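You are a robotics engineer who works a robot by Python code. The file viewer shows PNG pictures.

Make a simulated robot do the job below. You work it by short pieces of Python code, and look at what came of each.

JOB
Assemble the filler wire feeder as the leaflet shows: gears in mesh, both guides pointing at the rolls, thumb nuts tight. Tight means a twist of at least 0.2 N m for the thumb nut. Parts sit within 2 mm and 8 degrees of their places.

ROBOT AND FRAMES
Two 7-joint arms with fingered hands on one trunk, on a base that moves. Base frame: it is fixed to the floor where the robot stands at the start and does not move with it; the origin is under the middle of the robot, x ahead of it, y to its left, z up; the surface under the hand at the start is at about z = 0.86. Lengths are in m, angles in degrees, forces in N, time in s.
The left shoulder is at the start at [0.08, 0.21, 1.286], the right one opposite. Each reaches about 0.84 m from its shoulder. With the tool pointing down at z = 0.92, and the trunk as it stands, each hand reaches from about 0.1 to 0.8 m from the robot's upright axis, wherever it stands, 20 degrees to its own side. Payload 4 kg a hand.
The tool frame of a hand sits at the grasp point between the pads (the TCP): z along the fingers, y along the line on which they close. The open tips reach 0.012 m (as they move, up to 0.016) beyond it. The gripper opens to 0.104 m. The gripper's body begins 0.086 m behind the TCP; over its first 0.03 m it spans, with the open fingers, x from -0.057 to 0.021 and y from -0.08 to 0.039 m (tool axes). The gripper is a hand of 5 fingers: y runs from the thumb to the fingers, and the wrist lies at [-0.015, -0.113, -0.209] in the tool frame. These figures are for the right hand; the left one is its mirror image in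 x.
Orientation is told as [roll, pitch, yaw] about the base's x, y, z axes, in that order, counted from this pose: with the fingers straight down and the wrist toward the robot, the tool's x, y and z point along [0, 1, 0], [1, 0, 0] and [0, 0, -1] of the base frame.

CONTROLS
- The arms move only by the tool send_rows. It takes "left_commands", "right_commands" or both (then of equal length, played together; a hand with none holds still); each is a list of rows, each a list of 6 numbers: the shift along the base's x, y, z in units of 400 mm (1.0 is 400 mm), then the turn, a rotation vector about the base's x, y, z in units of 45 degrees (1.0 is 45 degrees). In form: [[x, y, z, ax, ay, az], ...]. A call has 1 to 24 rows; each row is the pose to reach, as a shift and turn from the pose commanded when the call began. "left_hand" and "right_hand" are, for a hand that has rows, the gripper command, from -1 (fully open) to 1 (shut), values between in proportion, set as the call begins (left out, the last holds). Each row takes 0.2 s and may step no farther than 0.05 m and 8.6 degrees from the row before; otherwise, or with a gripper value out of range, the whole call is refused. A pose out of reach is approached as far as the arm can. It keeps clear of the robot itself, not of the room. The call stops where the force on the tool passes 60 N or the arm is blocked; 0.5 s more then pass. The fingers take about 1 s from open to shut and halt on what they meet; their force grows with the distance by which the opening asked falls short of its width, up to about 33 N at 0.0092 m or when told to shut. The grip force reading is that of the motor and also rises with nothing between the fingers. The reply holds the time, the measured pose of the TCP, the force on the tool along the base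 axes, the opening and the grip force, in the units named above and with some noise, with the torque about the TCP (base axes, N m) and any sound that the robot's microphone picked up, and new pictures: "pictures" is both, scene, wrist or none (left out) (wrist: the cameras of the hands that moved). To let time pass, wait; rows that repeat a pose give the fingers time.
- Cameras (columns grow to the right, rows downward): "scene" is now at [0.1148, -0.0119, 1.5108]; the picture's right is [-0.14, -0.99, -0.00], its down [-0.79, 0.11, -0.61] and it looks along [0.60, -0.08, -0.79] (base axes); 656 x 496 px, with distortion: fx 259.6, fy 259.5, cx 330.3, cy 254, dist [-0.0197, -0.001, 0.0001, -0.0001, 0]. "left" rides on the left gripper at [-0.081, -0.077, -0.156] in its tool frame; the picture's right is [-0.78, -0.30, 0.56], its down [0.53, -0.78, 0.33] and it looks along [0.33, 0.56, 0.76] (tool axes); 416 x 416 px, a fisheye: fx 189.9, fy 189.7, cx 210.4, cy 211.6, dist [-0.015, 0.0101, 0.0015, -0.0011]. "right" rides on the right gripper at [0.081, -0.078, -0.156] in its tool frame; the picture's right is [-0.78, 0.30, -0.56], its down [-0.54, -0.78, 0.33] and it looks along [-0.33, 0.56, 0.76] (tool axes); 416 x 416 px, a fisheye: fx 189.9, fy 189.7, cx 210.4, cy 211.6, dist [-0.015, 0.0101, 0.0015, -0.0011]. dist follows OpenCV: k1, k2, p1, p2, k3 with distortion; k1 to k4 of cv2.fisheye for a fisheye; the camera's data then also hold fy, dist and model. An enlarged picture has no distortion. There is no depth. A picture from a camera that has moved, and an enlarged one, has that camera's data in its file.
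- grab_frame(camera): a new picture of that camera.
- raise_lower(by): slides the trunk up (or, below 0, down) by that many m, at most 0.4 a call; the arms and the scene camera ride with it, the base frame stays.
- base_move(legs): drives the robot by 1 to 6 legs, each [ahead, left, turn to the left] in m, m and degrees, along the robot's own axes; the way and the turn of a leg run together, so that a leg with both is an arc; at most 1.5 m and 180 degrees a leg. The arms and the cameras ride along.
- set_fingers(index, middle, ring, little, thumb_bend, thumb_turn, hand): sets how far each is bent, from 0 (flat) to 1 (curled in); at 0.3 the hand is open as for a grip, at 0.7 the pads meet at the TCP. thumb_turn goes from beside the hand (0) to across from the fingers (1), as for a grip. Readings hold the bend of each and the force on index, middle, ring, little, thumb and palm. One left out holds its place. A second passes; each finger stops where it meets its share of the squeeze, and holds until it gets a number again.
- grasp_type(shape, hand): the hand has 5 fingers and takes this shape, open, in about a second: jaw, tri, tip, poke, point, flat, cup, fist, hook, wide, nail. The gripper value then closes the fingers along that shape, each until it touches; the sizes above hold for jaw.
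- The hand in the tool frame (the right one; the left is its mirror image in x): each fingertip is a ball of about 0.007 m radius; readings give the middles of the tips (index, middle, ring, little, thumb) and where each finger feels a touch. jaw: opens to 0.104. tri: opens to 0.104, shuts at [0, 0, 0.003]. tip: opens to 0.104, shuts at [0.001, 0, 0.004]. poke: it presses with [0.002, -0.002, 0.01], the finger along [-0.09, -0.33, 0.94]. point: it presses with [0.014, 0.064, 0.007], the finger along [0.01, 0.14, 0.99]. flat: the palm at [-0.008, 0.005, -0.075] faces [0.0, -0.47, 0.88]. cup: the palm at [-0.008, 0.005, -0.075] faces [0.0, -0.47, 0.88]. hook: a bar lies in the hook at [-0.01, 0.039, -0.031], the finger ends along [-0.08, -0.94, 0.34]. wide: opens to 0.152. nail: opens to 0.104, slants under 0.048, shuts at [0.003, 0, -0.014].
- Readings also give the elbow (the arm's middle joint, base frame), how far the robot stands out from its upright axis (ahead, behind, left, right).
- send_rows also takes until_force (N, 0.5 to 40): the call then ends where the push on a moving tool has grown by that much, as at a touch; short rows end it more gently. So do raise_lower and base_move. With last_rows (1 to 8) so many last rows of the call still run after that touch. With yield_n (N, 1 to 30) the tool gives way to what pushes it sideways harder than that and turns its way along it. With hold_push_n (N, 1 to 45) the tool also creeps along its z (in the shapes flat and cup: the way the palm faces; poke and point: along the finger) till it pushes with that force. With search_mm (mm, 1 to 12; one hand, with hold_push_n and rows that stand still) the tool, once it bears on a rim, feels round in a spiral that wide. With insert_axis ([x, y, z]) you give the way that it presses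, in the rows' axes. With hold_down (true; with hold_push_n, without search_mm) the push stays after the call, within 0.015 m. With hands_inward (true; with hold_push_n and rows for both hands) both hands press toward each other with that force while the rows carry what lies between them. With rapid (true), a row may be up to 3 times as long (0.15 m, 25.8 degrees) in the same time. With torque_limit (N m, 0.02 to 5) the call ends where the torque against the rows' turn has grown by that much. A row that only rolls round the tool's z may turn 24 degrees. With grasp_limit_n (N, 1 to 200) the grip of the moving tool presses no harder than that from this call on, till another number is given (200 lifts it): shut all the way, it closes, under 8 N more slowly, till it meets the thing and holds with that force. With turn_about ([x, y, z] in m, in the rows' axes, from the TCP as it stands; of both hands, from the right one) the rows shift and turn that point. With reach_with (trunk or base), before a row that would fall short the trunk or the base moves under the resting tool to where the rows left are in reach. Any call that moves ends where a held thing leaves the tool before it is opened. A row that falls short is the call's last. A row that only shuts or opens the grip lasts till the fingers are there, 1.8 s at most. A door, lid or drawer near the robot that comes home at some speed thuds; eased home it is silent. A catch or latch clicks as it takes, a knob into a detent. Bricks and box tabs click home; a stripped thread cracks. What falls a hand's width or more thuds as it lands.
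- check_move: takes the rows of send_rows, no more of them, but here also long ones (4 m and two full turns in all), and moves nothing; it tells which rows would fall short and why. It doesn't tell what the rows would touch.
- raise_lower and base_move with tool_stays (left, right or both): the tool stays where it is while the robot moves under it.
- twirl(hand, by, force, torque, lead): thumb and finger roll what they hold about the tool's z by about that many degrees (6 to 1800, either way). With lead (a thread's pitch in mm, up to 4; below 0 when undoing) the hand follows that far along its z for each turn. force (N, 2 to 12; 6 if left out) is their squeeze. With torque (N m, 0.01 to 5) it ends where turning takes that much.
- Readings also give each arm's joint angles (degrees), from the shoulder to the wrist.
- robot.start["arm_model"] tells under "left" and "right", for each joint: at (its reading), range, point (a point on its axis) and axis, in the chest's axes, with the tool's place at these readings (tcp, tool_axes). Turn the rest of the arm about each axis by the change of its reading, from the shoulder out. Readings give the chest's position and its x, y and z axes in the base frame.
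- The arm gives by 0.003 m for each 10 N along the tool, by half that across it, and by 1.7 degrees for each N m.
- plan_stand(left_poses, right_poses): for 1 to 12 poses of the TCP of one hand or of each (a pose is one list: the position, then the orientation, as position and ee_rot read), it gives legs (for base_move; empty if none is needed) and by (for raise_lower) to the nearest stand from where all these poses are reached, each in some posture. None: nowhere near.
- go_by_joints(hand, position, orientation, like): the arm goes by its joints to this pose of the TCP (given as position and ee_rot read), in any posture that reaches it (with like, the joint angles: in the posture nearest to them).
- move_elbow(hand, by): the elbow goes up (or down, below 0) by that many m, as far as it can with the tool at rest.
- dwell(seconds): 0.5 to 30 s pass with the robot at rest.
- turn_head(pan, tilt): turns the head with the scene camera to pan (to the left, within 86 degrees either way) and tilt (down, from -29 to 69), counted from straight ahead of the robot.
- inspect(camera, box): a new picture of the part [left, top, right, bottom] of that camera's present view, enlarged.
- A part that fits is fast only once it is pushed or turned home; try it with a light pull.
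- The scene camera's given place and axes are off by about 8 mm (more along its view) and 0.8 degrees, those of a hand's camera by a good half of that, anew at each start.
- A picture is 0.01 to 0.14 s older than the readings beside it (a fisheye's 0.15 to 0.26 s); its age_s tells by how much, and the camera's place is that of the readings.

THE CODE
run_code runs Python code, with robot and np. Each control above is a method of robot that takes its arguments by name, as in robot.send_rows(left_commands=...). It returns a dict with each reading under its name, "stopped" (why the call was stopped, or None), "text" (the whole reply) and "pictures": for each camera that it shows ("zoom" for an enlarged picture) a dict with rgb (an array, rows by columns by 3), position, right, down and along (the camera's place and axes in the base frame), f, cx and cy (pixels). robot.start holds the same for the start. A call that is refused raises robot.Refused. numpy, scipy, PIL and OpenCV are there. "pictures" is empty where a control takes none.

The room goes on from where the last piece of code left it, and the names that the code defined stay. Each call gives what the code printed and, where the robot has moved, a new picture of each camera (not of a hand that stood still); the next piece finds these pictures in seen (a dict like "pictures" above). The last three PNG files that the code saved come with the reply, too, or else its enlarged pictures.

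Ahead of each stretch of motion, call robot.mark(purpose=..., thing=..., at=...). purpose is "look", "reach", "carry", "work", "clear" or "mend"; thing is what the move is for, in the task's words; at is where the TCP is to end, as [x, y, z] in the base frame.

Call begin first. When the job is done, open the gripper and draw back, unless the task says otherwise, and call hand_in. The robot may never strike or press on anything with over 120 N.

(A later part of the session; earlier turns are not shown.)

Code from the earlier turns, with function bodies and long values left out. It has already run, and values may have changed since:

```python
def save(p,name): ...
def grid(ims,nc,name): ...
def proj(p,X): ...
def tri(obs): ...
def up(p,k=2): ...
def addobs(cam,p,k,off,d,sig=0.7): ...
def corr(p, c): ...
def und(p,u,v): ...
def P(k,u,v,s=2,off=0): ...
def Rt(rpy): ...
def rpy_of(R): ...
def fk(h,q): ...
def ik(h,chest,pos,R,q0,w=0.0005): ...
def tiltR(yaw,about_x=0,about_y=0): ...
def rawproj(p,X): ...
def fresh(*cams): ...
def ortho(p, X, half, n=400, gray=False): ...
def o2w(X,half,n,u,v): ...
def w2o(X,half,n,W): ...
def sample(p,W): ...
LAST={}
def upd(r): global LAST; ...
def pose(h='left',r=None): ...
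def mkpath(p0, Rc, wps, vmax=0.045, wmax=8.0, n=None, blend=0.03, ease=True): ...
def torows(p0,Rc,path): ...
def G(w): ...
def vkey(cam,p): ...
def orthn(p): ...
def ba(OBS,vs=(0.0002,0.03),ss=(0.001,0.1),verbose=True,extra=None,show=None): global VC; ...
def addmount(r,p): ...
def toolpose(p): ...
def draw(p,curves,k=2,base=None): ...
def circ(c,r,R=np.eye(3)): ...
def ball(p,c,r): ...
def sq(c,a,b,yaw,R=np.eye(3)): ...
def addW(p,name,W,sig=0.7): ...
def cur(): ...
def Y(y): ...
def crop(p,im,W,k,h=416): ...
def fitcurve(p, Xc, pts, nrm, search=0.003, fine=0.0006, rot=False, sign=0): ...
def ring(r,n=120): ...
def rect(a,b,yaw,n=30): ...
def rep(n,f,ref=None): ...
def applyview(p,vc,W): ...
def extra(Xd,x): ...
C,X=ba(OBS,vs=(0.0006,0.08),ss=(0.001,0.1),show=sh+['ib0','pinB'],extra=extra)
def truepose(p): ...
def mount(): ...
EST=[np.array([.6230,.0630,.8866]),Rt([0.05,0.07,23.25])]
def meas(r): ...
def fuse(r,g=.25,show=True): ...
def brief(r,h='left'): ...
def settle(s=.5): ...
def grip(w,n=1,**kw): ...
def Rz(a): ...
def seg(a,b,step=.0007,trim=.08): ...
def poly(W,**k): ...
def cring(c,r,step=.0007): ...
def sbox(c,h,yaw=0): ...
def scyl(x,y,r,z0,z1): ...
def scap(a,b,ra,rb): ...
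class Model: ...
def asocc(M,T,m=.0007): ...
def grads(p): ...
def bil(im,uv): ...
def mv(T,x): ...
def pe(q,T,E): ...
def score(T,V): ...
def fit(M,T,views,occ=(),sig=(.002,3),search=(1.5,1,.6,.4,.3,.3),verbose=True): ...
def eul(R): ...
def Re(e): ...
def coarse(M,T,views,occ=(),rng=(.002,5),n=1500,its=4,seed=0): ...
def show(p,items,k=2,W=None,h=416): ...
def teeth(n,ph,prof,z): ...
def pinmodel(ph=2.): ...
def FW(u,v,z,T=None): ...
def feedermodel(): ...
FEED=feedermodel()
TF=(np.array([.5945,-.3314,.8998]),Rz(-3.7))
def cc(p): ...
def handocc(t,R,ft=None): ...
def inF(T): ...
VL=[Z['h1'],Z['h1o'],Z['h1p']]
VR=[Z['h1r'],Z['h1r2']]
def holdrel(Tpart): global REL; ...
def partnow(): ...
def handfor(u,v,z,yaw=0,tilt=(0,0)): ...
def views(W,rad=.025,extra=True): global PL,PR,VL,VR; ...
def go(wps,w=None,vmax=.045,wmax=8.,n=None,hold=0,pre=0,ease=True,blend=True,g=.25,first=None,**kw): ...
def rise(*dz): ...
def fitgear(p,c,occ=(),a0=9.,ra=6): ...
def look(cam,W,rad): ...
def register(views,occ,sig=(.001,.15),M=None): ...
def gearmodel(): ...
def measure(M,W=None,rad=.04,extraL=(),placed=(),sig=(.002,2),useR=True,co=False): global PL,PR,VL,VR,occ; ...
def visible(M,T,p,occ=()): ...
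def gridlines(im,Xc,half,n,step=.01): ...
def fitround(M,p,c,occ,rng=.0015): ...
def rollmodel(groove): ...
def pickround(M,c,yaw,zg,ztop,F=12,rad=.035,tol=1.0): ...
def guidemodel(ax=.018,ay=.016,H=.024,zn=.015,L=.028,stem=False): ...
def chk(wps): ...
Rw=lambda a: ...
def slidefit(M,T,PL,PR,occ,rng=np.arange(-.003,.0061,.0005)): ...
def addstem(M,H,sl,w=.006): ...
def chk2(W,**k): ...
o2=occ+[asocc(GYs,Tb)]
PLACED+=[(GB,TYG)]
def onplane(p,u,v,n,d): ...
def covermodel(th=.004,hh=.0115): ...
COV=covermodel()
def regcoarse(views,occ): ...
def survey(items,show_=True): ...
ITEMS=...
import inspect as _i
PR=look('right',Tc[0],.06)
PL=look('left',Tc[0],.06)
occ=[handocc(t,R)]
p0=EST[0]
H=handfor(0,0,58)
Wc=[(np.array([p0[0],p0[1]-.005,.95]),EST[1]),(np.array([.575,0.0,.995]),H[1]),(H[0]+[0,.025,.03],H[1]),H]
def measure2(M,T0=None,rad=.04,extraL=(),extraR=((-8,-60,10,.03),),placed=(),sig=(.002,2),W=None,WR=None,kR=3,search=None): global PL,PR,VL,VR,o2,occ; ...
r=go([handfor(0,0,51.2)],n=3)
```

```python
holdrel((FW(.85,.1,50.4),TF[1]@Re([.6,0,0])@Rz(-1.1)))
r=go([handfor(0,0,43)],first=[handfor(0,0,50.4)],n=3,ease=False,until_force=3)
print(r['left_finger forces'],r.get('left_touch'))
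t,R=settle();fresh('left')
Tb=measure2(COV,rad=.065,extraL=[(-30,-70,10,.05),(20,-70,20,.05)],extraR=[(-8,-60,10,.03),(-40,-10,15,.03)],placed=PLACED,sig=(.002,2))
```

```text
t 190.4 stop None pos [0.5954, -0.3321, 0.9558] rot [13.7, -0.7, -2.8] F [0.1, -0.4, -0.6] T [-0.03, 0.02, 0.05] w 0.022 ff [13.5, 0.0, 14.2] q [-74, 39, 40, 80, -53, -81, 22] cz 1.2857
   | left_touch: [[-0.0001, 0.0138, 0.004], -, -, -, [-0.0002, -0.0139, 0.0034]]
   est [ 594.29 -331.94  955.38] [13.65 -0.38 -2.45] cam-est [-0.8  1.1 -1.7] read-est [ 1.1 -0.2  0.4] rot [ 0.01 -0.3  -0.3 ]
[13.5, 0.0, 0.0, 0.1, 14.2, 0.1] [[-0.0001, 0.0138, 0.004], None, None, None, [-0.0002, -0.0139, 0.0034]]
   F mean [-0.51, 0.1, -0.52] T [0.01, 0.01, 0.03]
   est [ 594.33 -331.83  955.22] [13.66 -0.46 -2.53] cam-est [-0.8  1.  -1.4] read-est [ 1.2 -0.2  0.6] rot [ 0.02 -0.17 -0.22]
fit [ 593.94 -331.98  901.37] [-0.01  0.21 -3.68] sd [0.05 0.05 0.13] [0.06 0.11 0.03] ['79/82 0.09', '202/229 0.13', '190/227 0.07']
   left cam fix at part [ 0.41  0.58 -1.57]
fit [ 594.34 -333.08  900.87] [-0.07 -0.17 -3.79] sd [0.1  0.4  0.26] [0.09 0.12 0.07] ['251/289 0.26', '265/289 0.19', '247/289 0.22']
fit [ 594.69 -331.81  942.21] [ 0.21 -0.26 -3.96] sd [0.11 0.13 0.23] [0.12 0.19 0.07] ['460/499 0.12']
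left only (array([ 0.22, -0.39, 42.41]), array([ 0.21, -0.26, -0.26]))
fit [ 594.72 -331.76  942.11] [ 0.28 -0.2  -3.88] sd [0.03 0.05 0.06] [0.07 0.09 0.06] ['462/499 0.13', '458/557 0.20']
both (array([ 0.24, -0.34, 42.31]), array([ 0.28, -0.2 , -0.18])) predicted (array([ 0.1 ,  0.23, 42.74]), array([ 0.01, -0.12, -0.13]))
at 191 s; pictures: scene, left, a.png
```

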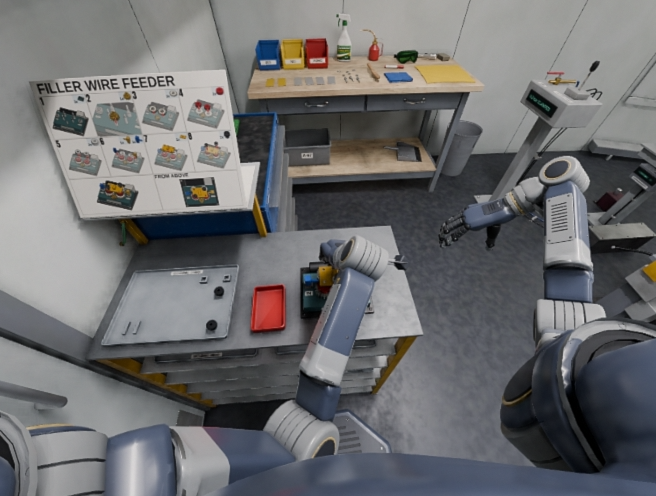

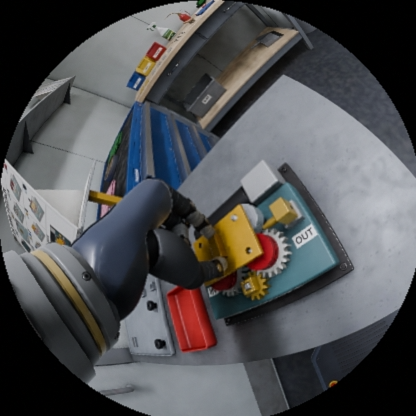

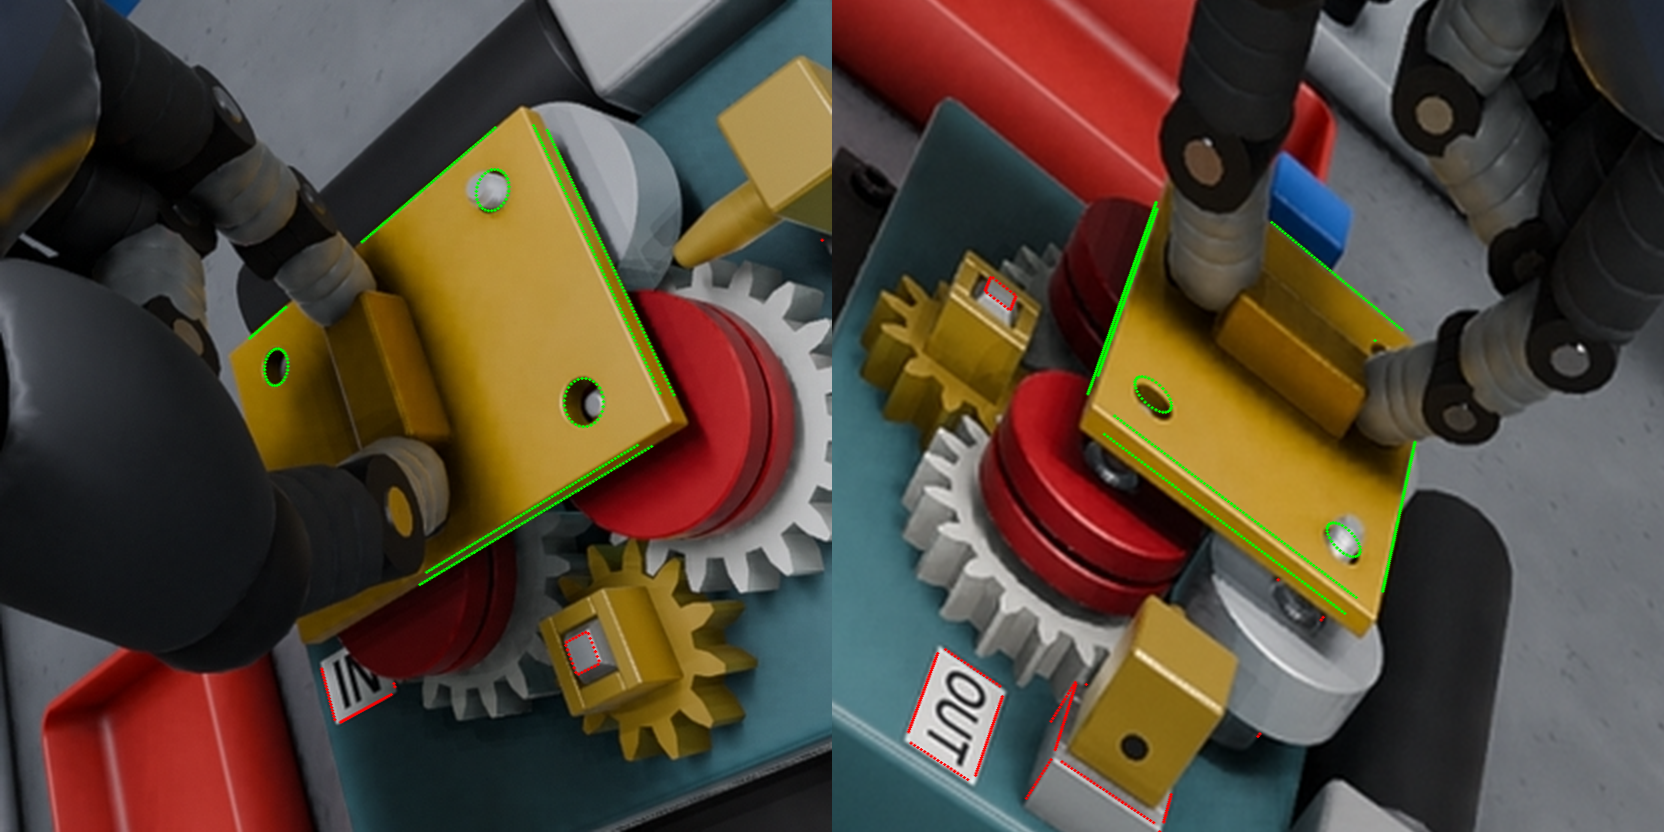

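```python
holdrel(Tb)
r=go([handfor(0.1,-.1,31)],n=4,ease=False,until_force=3)
print(r['left_finger forces'],r.get('left_touch'))
if r['stopped']: EST[0]=np.array([EST[0][0],EST[0][1],r['left_position'][2]])
t,R=settle();fresh('left')
Tb=measure2(COV,rad=.065,extraL=[(-30,-70,10,.05),(20,-70,20,.05)],extraR=[(-8,-60,10,.03),(-40,-10,15,.03)],placed=PLACED,sig=(.002,2))
```

```text
t 192.5 stop stopped in row 4 (left hand): the force on the tool changed by as much as was asked; the commanded pose now lies on the row's line, as far along as the tool got pos [0.5945, -0.3324, 0.9467] rot [13.8, -0.6, -2.1] F [0.1, -0.1, -1.6] T [0.03, -0.02, 0.01] w 0.022 ff [13.9, 0.0, 13.9] q [-74, 38, 40, 79, -53, -80, 23] cz 1.2857
   | left_touch: [[0.0, 0.0141, 0.0035], -, -, -, [0.0011, -0.014, 0.003]]
   | stopped in row 4 (left hand): the force on the tool changed by as much as was asked; the commanded pose now lies on the row's line, as far along as the tool got
   est [ 594.3  -331.41  943.81] [13.39 -0.29 -2.4 ] cam-est [ 0.4 -0.4  2.3] read-est [ 0.2 -1.   2.9] rot [ 0.37 -0.33  0.29]
[13.9, 0.0, 0.0, 0.0, 13.9, 0.0] [[0.0, 0.0141, 0.0035], None, None, None, [0.0011, -0.014, 0.003]]
   F mean [0.3, 0.07, 0.3] T [0.02, 0.01, -0.03]
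   est [ 594.59 -332.1   946.7 ] [13.78 -0.61 -2.12] cam-est [-0.1  0.4 -0.4] read-est [-0.2 -0.2  0.1] rot [ 0.   -0.01 -0.01]
fit [ 594.76 -332.27  900.51] [ 0.08  0.29 -3.67] sd [0.05 0.05 0.13] [0.07 0.09 0.03] ['116/117 0.11', '186/227 0.10', '217/254 0.09']
   left cam fix at part [-0.42  0.93 -0.71]
fit [ 594.34 -332.45  900.21] [-0.15 -0.16 -3.75] sd [0.1  0.37 0.25] [0.09 0.11 0.07] ['276/289 0.18', '282/289 0.19', '269/289 0.25']
fit [ 594.15 -332.18  935.01] [-0.78  0.32 -3.25] sd [0.13 0.14 0.25] [0.15 0.17 0.07] ['448/498 0.11']
left only (array([-0.29, -0.8 , 35.21]), array([-0.78,  0.32,  0.45]))
fit [ 594.39 -331.82  934.41] [-0.62  0.29 -3.34] sd [0.03 0.05 0.06] [0.07 0.09 0.06] ['455/498 0.13', '460/559 0.24']
both (array([-0.09, -0.43, 34.61]), array([-0.62,  0.29,  0.36])) predicted (array([ 0.47, -0.66, 33.85]), array([ 0.39, -0.31,  0.28]))
at 193 s; pictures: scene, left, a.png
```

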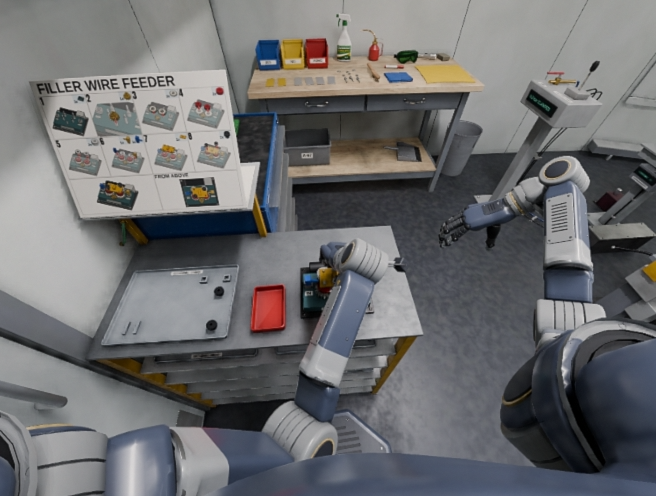

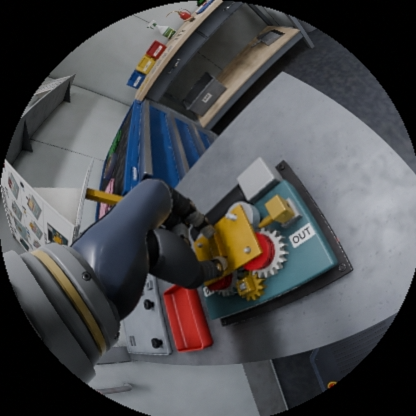

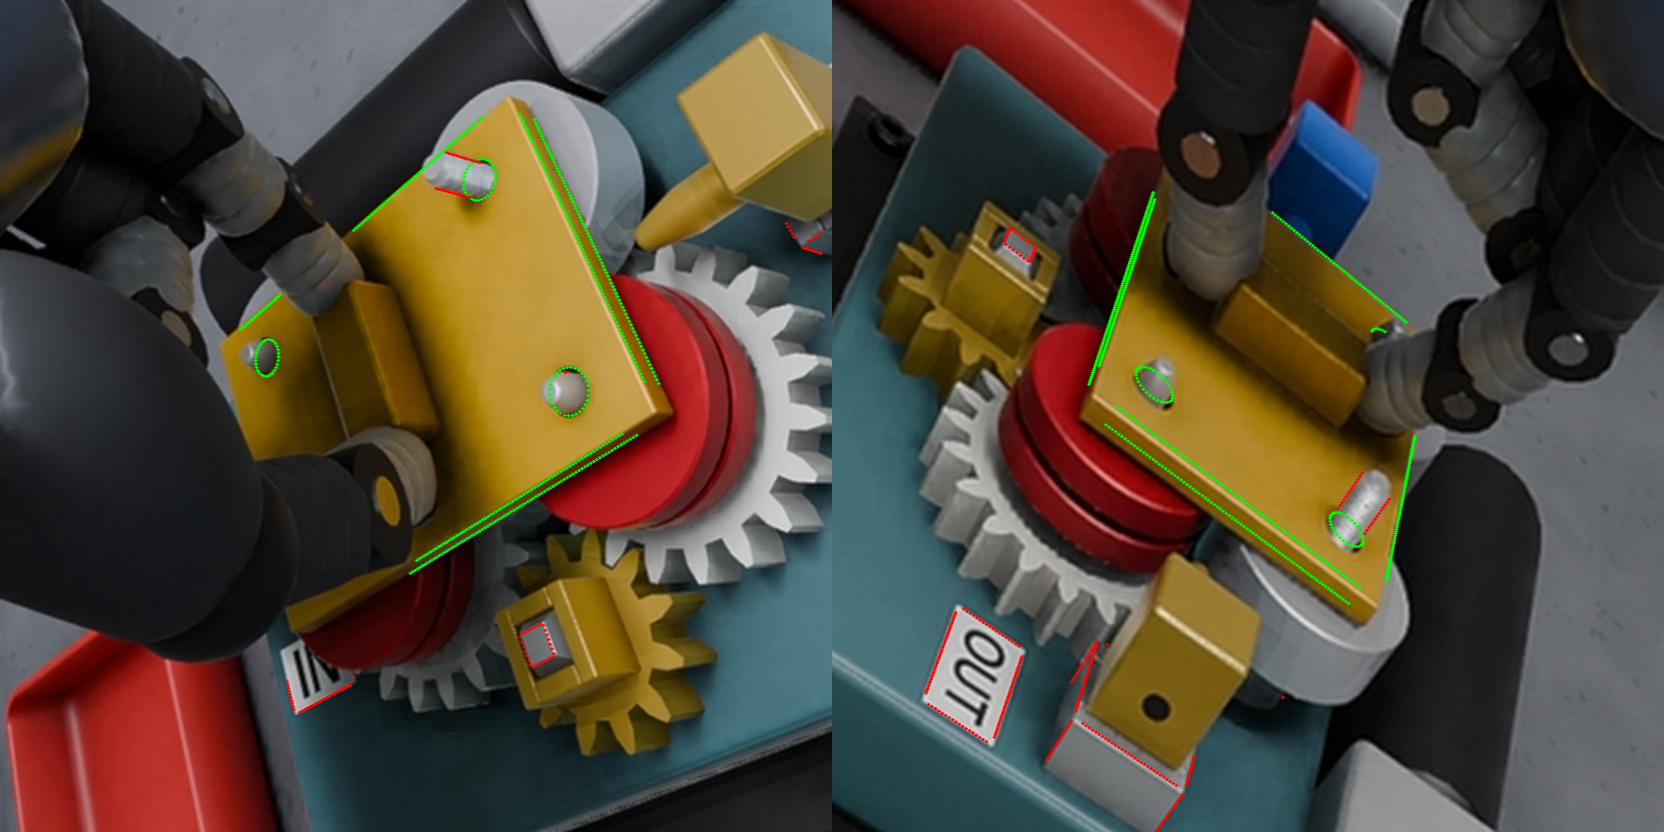

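```python
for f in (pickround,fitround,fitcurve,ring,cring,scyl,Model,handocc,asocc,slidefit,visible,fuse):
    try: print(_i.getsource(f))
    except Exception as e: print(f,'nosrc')
print({k:v for k,v in X.items() if 'nut' in k})
fresh('scene','left','right')
n1=np.array(list(X['nut1'])[:2]+[.876]);n2=np.array(list(X['nut2'])[:2]+[.876])
ims=[]
for n in (n1,n2):
    p=look('scene',n,.03);ims.append(crop(p,up(p,2),n,2,200))
for n in (n1,n2):
    p=look('left',n,.03);ims.append(crop(p,up(p,2),n,2,200))
grid(ims,4,'b.png')
```

```text
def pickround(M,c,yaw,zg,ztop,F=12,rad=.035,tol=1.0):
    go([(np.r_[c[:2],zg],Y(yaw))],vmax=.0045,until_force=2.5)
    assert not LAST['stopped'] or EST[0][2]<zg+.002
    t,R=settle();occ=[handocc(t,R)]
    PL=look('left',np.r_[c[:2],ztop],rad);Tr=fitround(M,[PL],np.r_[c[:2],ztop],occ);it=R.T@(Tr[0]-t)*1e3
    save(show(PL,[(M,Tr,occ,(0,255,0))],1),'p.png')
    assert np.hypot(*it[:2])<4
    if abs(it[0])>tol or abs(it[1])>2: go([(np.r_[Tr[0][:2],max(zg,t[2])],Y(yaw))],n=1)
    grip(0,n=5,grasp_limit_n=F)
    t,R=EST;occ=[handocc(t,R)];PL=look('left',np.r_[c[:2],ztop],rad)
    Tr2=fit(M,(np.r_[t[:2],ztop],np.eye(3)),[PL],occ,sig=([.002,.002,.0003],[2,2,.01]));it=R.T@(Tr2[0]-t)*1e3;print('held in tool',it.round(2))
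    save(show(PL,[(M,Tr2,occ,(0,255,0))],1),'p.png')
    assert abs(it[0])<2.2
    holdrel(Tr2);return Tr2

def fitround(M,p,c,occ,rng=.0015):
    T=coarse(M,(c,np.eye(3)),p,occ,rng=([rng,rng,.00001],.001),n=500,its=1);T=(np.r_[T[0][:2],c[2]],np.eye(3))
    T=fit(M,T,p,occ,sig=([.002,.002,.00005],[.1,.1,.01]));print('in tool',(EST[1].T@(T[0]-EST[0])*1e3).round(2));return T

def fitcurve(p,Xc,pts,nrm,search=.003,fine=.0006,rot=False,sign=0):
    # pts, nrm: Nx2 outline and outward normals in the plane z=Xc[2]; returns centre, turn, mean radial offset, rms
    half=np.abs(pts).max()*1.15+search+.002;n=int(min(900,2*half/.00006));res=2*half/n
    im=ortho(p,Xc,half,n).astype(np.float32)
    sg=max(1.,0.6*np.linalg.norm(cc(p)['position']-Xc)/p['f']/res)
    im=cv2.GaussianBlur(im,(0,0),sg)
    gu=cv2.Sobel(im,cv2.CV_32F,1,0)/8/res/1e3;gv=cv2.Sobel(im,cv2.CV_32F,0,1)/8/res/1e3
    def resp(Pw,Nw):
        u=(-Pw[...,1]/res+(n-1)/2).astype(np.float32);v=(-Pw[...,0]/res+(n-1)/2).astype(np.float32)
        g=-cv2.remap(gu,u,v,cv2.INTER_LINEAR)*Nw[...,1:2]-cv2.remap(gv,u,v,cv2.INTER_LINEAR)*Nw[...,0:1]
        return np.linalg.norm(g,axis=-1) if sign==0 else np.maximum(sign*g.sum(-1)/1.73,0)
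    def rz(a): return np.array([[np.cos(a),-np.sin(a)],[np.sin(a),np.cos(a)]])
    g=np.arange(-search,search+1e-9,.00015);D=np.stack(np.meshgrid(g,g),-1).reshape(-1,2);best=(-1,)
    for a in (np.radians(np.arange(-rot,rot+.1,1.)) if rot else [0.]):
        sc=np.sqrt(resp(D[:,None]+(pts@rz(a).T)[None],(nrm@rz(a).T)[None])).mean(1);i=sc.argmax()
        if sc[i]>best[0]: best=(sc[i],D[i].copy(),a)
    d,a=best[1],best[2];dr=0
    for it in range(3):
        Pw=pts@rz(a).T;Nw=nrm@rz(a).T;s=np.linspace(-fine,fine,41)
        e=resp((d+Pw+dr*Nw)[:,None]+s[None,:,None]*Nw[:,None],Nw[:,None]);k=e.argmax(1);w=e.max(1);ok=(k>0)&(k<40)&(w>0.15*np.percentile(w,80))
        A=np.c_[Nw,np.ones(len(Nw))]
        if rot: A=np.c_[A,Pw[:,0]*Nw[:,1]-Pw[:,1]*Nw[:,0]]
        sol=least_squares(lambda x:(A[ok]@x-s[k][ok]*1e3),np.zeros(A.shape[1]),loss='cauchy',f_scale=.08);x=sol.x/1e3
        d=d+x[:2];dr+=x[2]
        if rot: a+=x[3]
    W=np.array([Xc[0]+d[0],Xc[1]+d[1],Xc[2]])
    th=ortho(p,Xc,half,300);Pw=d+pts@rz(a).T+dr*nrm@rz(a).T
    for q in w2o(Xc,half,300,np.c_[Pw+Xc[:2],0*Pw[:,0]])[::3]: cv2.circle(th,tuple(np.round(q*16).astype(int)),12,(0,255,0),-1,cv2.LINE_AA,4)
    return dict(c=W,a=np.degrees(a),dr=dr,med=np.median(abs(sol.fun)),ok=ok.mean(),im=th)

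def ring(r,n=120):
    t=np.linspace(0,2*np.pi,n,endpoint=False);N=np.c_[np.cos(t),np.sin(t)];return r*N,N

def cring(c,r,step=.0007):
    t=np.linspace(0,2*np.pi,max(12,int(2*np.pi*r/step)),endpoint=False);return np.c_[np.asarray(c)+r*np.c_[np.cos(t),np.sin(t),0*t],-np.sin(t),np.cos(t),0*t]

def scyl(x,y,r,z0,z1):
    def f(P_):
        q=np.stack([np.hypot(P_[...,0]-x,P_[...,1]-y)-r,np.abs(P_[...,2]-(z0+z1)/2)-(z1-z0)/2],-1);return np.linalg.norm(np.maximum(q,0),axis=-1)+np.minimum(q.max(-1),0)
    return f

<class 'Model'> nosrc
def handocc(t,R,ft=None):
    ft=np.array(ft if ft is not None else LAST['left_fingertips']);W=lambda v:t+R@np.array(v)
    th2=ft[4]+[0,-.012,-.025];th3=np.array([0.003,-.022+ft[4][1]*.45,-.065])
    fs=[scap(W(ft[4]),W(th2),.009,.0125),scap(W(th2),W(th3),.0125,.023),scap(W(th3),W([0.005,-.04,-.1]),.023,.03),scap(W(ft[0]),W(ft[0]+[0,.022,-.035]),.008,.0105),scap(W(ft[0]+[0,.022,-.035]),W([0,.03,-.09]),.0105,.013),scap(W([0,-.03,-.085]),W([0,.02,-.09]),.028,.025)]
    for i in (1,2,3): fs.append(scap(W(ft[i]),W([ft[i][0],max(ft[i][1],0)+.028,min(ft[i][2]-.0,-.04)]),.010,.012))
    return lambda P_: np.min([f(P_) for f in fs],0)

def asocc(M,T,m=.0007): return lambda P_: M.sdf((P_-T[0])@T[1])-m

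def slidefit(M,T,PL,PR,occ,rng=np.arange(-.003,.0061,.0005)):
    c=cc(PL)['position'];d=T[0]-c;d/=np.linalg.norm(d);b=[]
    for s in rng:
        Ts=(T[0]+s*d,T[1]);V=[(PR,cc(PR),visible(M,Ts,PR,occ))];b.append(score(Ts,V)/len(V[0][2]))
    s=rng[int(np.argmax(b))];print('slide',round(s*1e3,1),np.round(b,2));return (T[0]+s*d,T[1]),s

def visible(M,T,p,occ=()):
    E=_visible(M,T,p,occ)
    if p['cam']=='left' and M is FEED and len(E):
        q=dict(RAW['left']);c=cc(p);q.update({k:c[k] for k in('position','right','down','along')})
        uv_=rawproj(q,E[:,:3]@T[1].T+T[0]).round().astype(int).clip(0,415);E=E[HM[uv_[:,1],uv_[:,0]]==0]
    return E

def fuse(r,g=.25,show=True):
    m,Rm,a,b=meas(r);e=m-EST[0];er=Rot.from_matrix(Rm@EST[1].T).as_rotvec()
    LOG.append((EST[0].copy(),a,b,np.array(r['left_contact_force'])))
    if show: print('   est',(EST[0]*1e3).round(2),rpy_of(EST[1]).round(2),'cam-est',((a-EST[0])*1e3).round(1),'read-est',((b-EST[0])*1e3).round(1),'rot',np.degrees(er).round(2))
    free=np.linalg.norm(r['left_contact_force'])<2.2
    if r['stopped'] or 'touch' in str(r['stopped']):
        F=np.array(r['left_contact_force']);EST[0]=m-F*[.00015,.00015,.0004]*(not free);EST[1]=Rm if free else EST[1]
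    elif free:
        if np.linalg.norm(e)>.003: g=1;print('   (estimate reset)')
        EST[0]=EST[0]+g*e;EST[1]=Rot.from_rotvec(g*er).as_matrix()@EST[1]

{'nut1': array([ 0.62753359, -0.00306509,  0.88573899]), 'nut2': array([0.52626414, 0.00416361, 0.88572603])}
at 193 s; pictures: b.png
```

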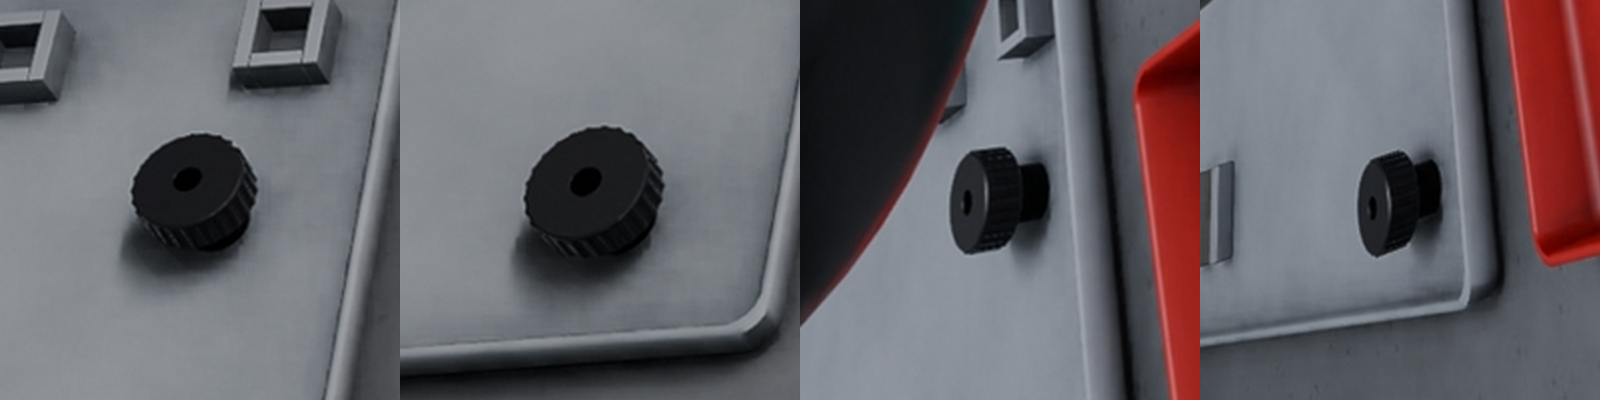

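```python
def mknut(rh=.0133,hh=.011,rc=.007,H=.022,rt=None):
    rt=rt or rh
    M=Model([cring([0,0,0],.00335),cring([0,0,0],rt),cring([0,0,-hh],rh),cring([0,0,-H],rc)],[scyl(0,0,rh,-hh,0),scyl(0,0,rc,-H,-hh)],[(0,0,rh,-hh+.001,-.001),(0,0,rc,-H+.001,-hh-.001)])
    M.round=True;return M
NUT=mknut()
def gam(p,g=.55):
    q=dict(p);q['rgb']=(255*(p['rgb']/255.)**g).astype(np.uint8)
    for k in list(q):
        if k.startswith('g') and k!='rgb': q.pop(k)
    return q
ims=[];TN={}
for nm in ('nut1','nut2'):
    n=X[nm].copy()
    for cam in ('scene','left'):
        p=look(cam,n-[0,0,.01],.03);p=gam(p)
        T=coarse(NUT,(n,np.eye(3)),[p],[],rng=([.005,.005,.003 if cam=='left' else .00001],.001),n=900,its=2)
        T=fit(NUT,(T[0],np.eye(3)),[p],[],sig=([.002,.002,.0005],[.1,.1,.01]));TN[nm,cam]=T
        ims.append(show(p,[(NUT,T,[],(0,255,0))],5,n-[0,0,.01],200))
grid(ims,4,'b.png')
```

```text
fit [627.57  -3.44 885.46] [-0.02  0.05 -0.  ] sd [0.31 0.2  0.48] [0.1  0.1  0.01] ['237/261 0.21']
fit [630.73   5.34 881.76] [0.   0.01 0.  ] sd [0.23 0.82 0.37] [0.1  0.1  0.01] ['273/289 0.27']
fit [526.33   3.64 885.53] [-0.03  0.03 -0.  ] sd [0.24 0.21 0.48] [0.1  0.1  0.01] ['223/255 0.23']
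fit [527.52  14.25 881.3 ] [-0.  0. -0.] sd [0.08 0.86 0.38] [0.1  0.1  0.01] ['279/289 0.31']
at 193 s; pictures: b.png
```

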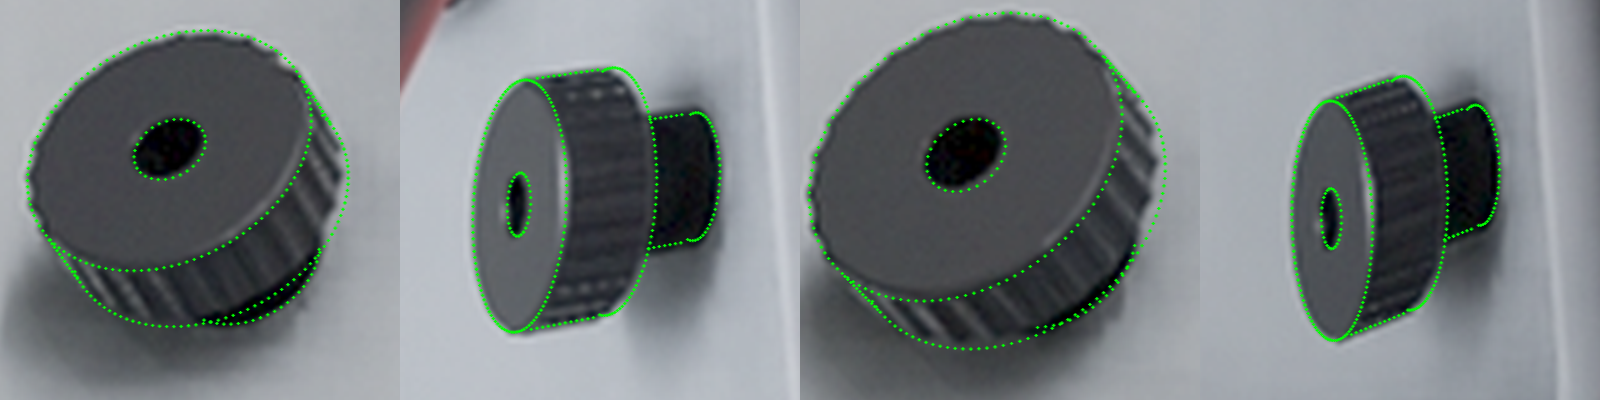

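```python
NUT=mknut(.0131,.010,.007,.022)
TCOV=(FW(0,0,34),TF[1]);PLACED.append((COV,TCOV));ITEMS['cover']=(COV,TCOV)
c1=np.r_[TN['nut1','scene'][0][:2],.8857]
robot.mark(purpose='clear',thing='cover plate',at=(EST[0]+[0,0,.04]).round(4).tolist())
up1=EST[0]+[0,0,.035]
r=go([(up1,EST[1])],w=.036,pre=1,first=rise(.002,.01),vmax=.025,ease=False)
robot.mark(purpose='reach',thing='thumb nut',at=np.r_[c1[:2],.8847].round(4).tolist())
Wn=[(np.array([.605,-.22,.995]),tiltR(0,0,8)),(np.r_[c1[0],c1[1]-.02,.96],Y(6)),(np.r_[c1[:2],.906],Y(6))]
chk2(Wn,vmax=.045)
r=go(Wn,vmax=.045,w=.039)
t,R=settle();fresh('left');occ=[handocc(t,R)]
PL=gam(look('left',c1,.035));Tr=fitround(NUT,[PL],c1,occ,rng=.003)
save(show(PL,[(NUT,Tr,occ,(0,255,0))],2),'p.png')
out=survey(ITEMS)
```

```text
t 195.3 stop None pos [0.5956, -0.332, 0.9822] rot [13.7, -0.6, -2.2] F [0.0, -0.3, -0.6] T [0.01, 0.02, 0.02] w 0.0351 ff [0.1, 0.0, 0.0] q [-73, 42, 38, 82, -54, -84, 20] cz 1.2857
   est [ 594.56 -332.08  981.66] [13.78 -0.61 -2.12] cam-est [-0.5 -0.1 -0.2] read-est [1.  0.1 0.5] rot [-0.05 -0.   -0.05]
10 every row is in reach
t 197.9 stop None pos [0.6273, -0.0043, 0.9059] rot [0.0, 0.2, 5.7] F [-0.4, 0.3, -0.6] T [-0.02, 0.02, -0.04] w 0.0368 ff [0.0, 0.1, 0.1] q [-42, 23, 65, 99, -8, -74, -22] cz 1.2871
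   est [627.57  -3.44 906.  ] [0. 0. 6.] cam-est [-1.5 -0.   0.3] read-est [-0.3 -0.9 -0.1] rot [-0.07  0.28 -0.25]
   F mean [-0.17, -0.1, -0.14] T [0.02, -0.01, 0.01]
   est [627.35  -3.55 906.02] [-0.01  0.07  5.94] cam-est [-1.2  0.   0.4] read-est [ 0.1 -0.8  0.1] rot [-0.04  0.21 -0.18]
fit [628.56  -3.34 885.69] [-0.02  0.02 -0.  ] sd [0.03 0.03 0.05] [0.09 0.09 0.01] ['229/244 0.09']
in tool [ 0.18  1.42 20.39]
fit [ 594.44 -331.4   899.71] [-0.03 -0.04 -3.64] sd [0.16 0.04 0.26] [0.08 0.12 0.05] ['494/512 0.18']
fit [ 594.17 -332.79  900.67] [ 0.06  0.02 -3.67] sd [0.08 0.35 0.24] [0.09 0.1  0.05] ['341/361 0.21', '344/361 0.22', '335/361 0.21']
pinion [-46.09  -0.18  21.74] [ 0.52  0.01 -0.19]
gearL [-19.32  30.44  14.33] [-0.73 -1.12 30.92]
gearR [-19.66 -29.91  13.91] [-0.05 -0.09 22.76]
redL [-19.19  29.9   28.07] [1.62 0.14 3.7 ]
redR [-19.47 -29.89  28.03] [ 1.22 -0.14  3.7 ]
greyL [19.48 29.75 28.35] [0.39 1.93 3.71]
greyR [ 19.45 -29.94  28.03] [ 0.99 -0.08  3.7 ]
blue [-0.02 74.24 35.35] [  -1.79    0.09 -178.95]
yellow [  0.02 -74.53  35.49] [2.19 0.39 1.3 ]
cover [ 0.44  0.06 33.7 ] [ 0.33 -0.07  0.07]
at 198 s; pictures: scene, left, p.png, s.png
```

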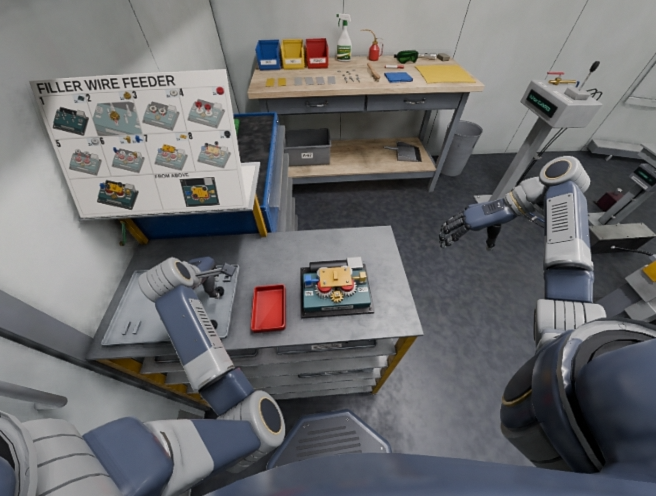

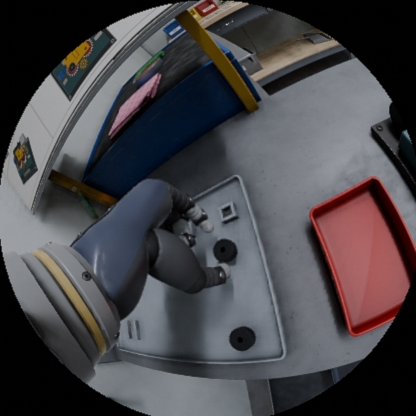

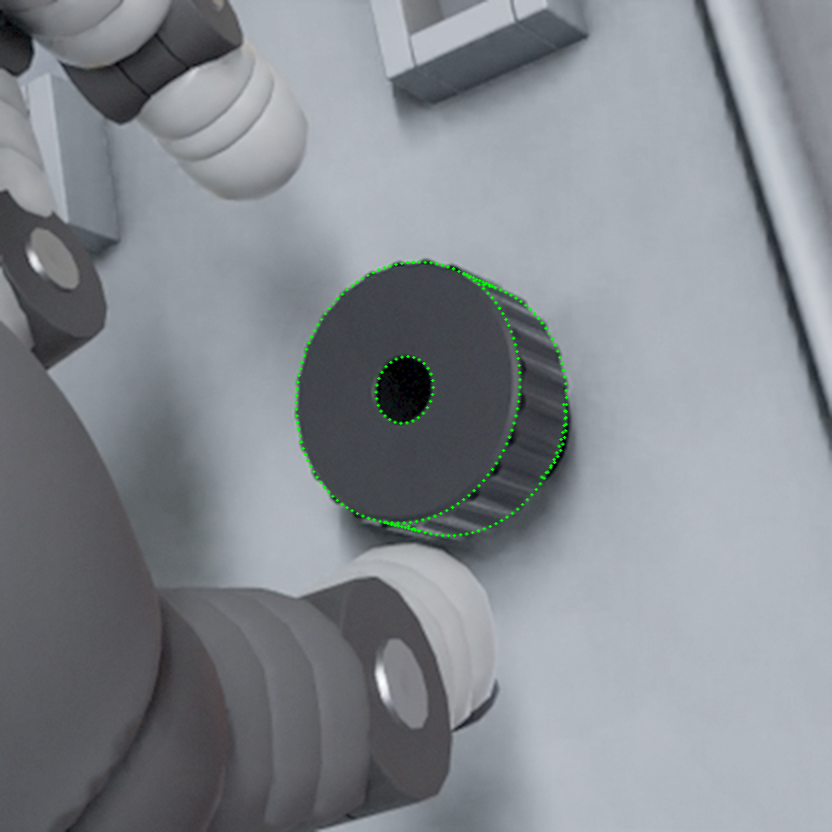

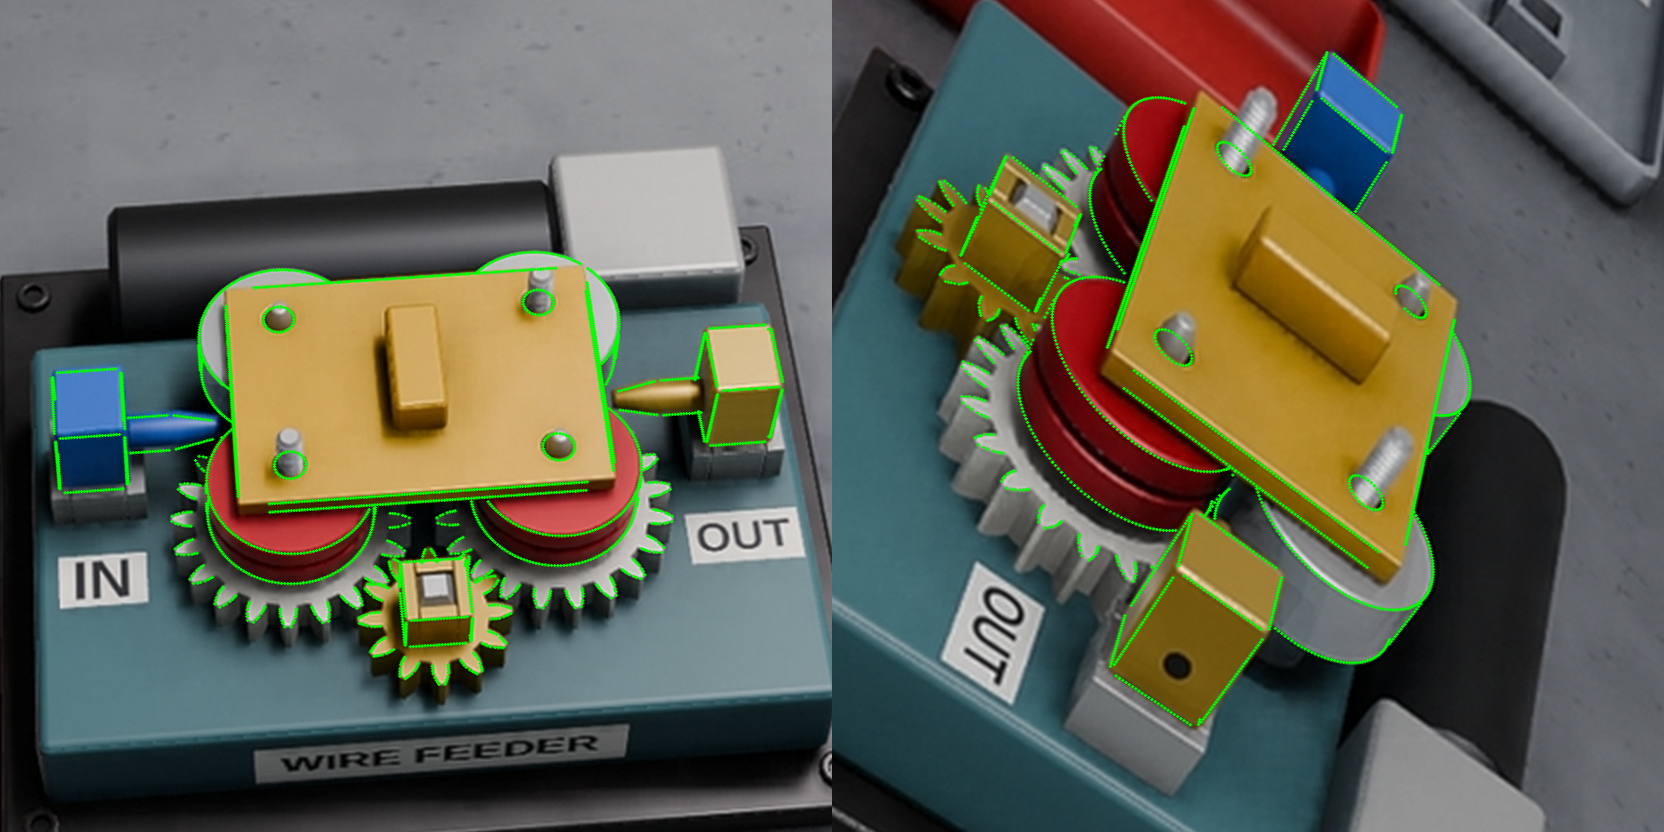

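```python
Th=pickround(NUT,Tr[0],6,.8845,.8857,F=10,tol=.7)
print(LAST['left_finger forces'],LAST.get('left_touch'),LAST['left_fingertips'])
p=look('right',FW(19.5,-30,41),.008);p2=look('right',FW(-19.5,30,41),.008);p3=look('scene',FW(-19.5,30,41),.008)
grid([crop(p,up(p,8),FW(19.5,-30,41),8,300),crop(p2,up(p2,8),FW(-19.5,30,41),8,300),crop(p3,up(p3,8),FW(-19.5,30,41),8,300)],3,'b.png')
```

```text
t 200.3 stop None pos [0.6296, -0.0037, 0.8846] rot [0.0, 0.2, 5.7] F [0.4, 0.2, -0.5] T [0.01, 0.02, 0.01] w 0.0368 ff [0.0, 0.0, 0.0] q [-43, 21, 65, 96, -7, -70, -21] cz 1.2871
   est [628.56  -3.34 884.5 ] [0. 0. 6.] cam-est [ 0.5 -0.3 -0. ] read-est [ 1.  -0.4  0.1] rot [-0.1   0.22 -0.26]
   F mean [-0.13, -0.04, 0.49] T [0.01, 0.0, 0.01]
   est [628.75  -3.42 884.51] [-0.02  0.06  5.94] cam-est [0.  1.2 0.9] read-est [-1.1  0.5  0.7] rot [ 0.01  0.18 -0.19]
fit [628.33  -4.07 885.69] [-0.03  0.02 -0.  ] sd [0.03 0.04 0.05] [0.09 0.09 0.01] ['228/250 0.10']
in tool [-0.83 -0.39 -0.99]
t 201.6 stop None pos [0.6286, -0.0053, 0.8855] rot [-0.1, -0.2, 5.7] F [-0.1, -0.4, -0.2] T [0.01, 0.0, 0.02] w 0.0368 ff [0.1, 0.1, 0.0] q [-43, 20, 66, 96, -6, -69, -21] cz 1.2871
   est [628.33  -4.07 884.7 ] [0. 0. 6.] cam-est [-0.2  0.3 -0.2] read-est [ 0.3 -1.2  0.8] rot [-0.11 -0.25 -0.25]
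t 203.8 stop None pos [0.6285, -0.0051, 0.8853] rot [-0.1, -0.2, 5.7] F [-0.2, 1.0, 0.5] T [0.01, -0.03, -0.03] w 0.0181 ff [9.2, 0.0, 9.2] q [-43, 20, 66, 96, -6, -69, -21] cz 1.2871
   | left_mean force: [-0.08, -0.02, 0.08]
   | left_touch: [[0.0, 0.0103, 0.0039], -, -, -, [-0.0005, -0.0142, 0.003]]
   est [628.34  -4.19 884.78] [-0.03 -0.06  5.94] cam-est [-0.3  0.6 -0.4] read-est [ 0.2 -0.9  0.5] rot [-0.08 -0.17 -0.18]
   tips [0.0, 0.0167, 0.0038] [-0.0004, -0.0185, 0.0027]
fit [628.11  -3.25 885.88] [-2.14  0.56 -0.01] sd [0.11 0.12 0.23] [0.21 0.35 0.01] ['145/159 0.09']
held in tool [ 1.   -0.11 -1.09]
[9.2, 0.0, 0.0, 0.0, 9.2, 0.0] [[0.0, 0.0103, 0.0039], None, None, None, [-0.0005, -0.0142, 0.003]] [[0.0, 0.0167, 0.0038], [0.0087, -0.003, -0.0583], [0.0249, -0.0066, -0.0647], [0.0372, -0.006, -0.0703], [-0.0004, -0.0185, 0.0027]]
at 204 s; pictures: scene, left, p.png, b.png
```

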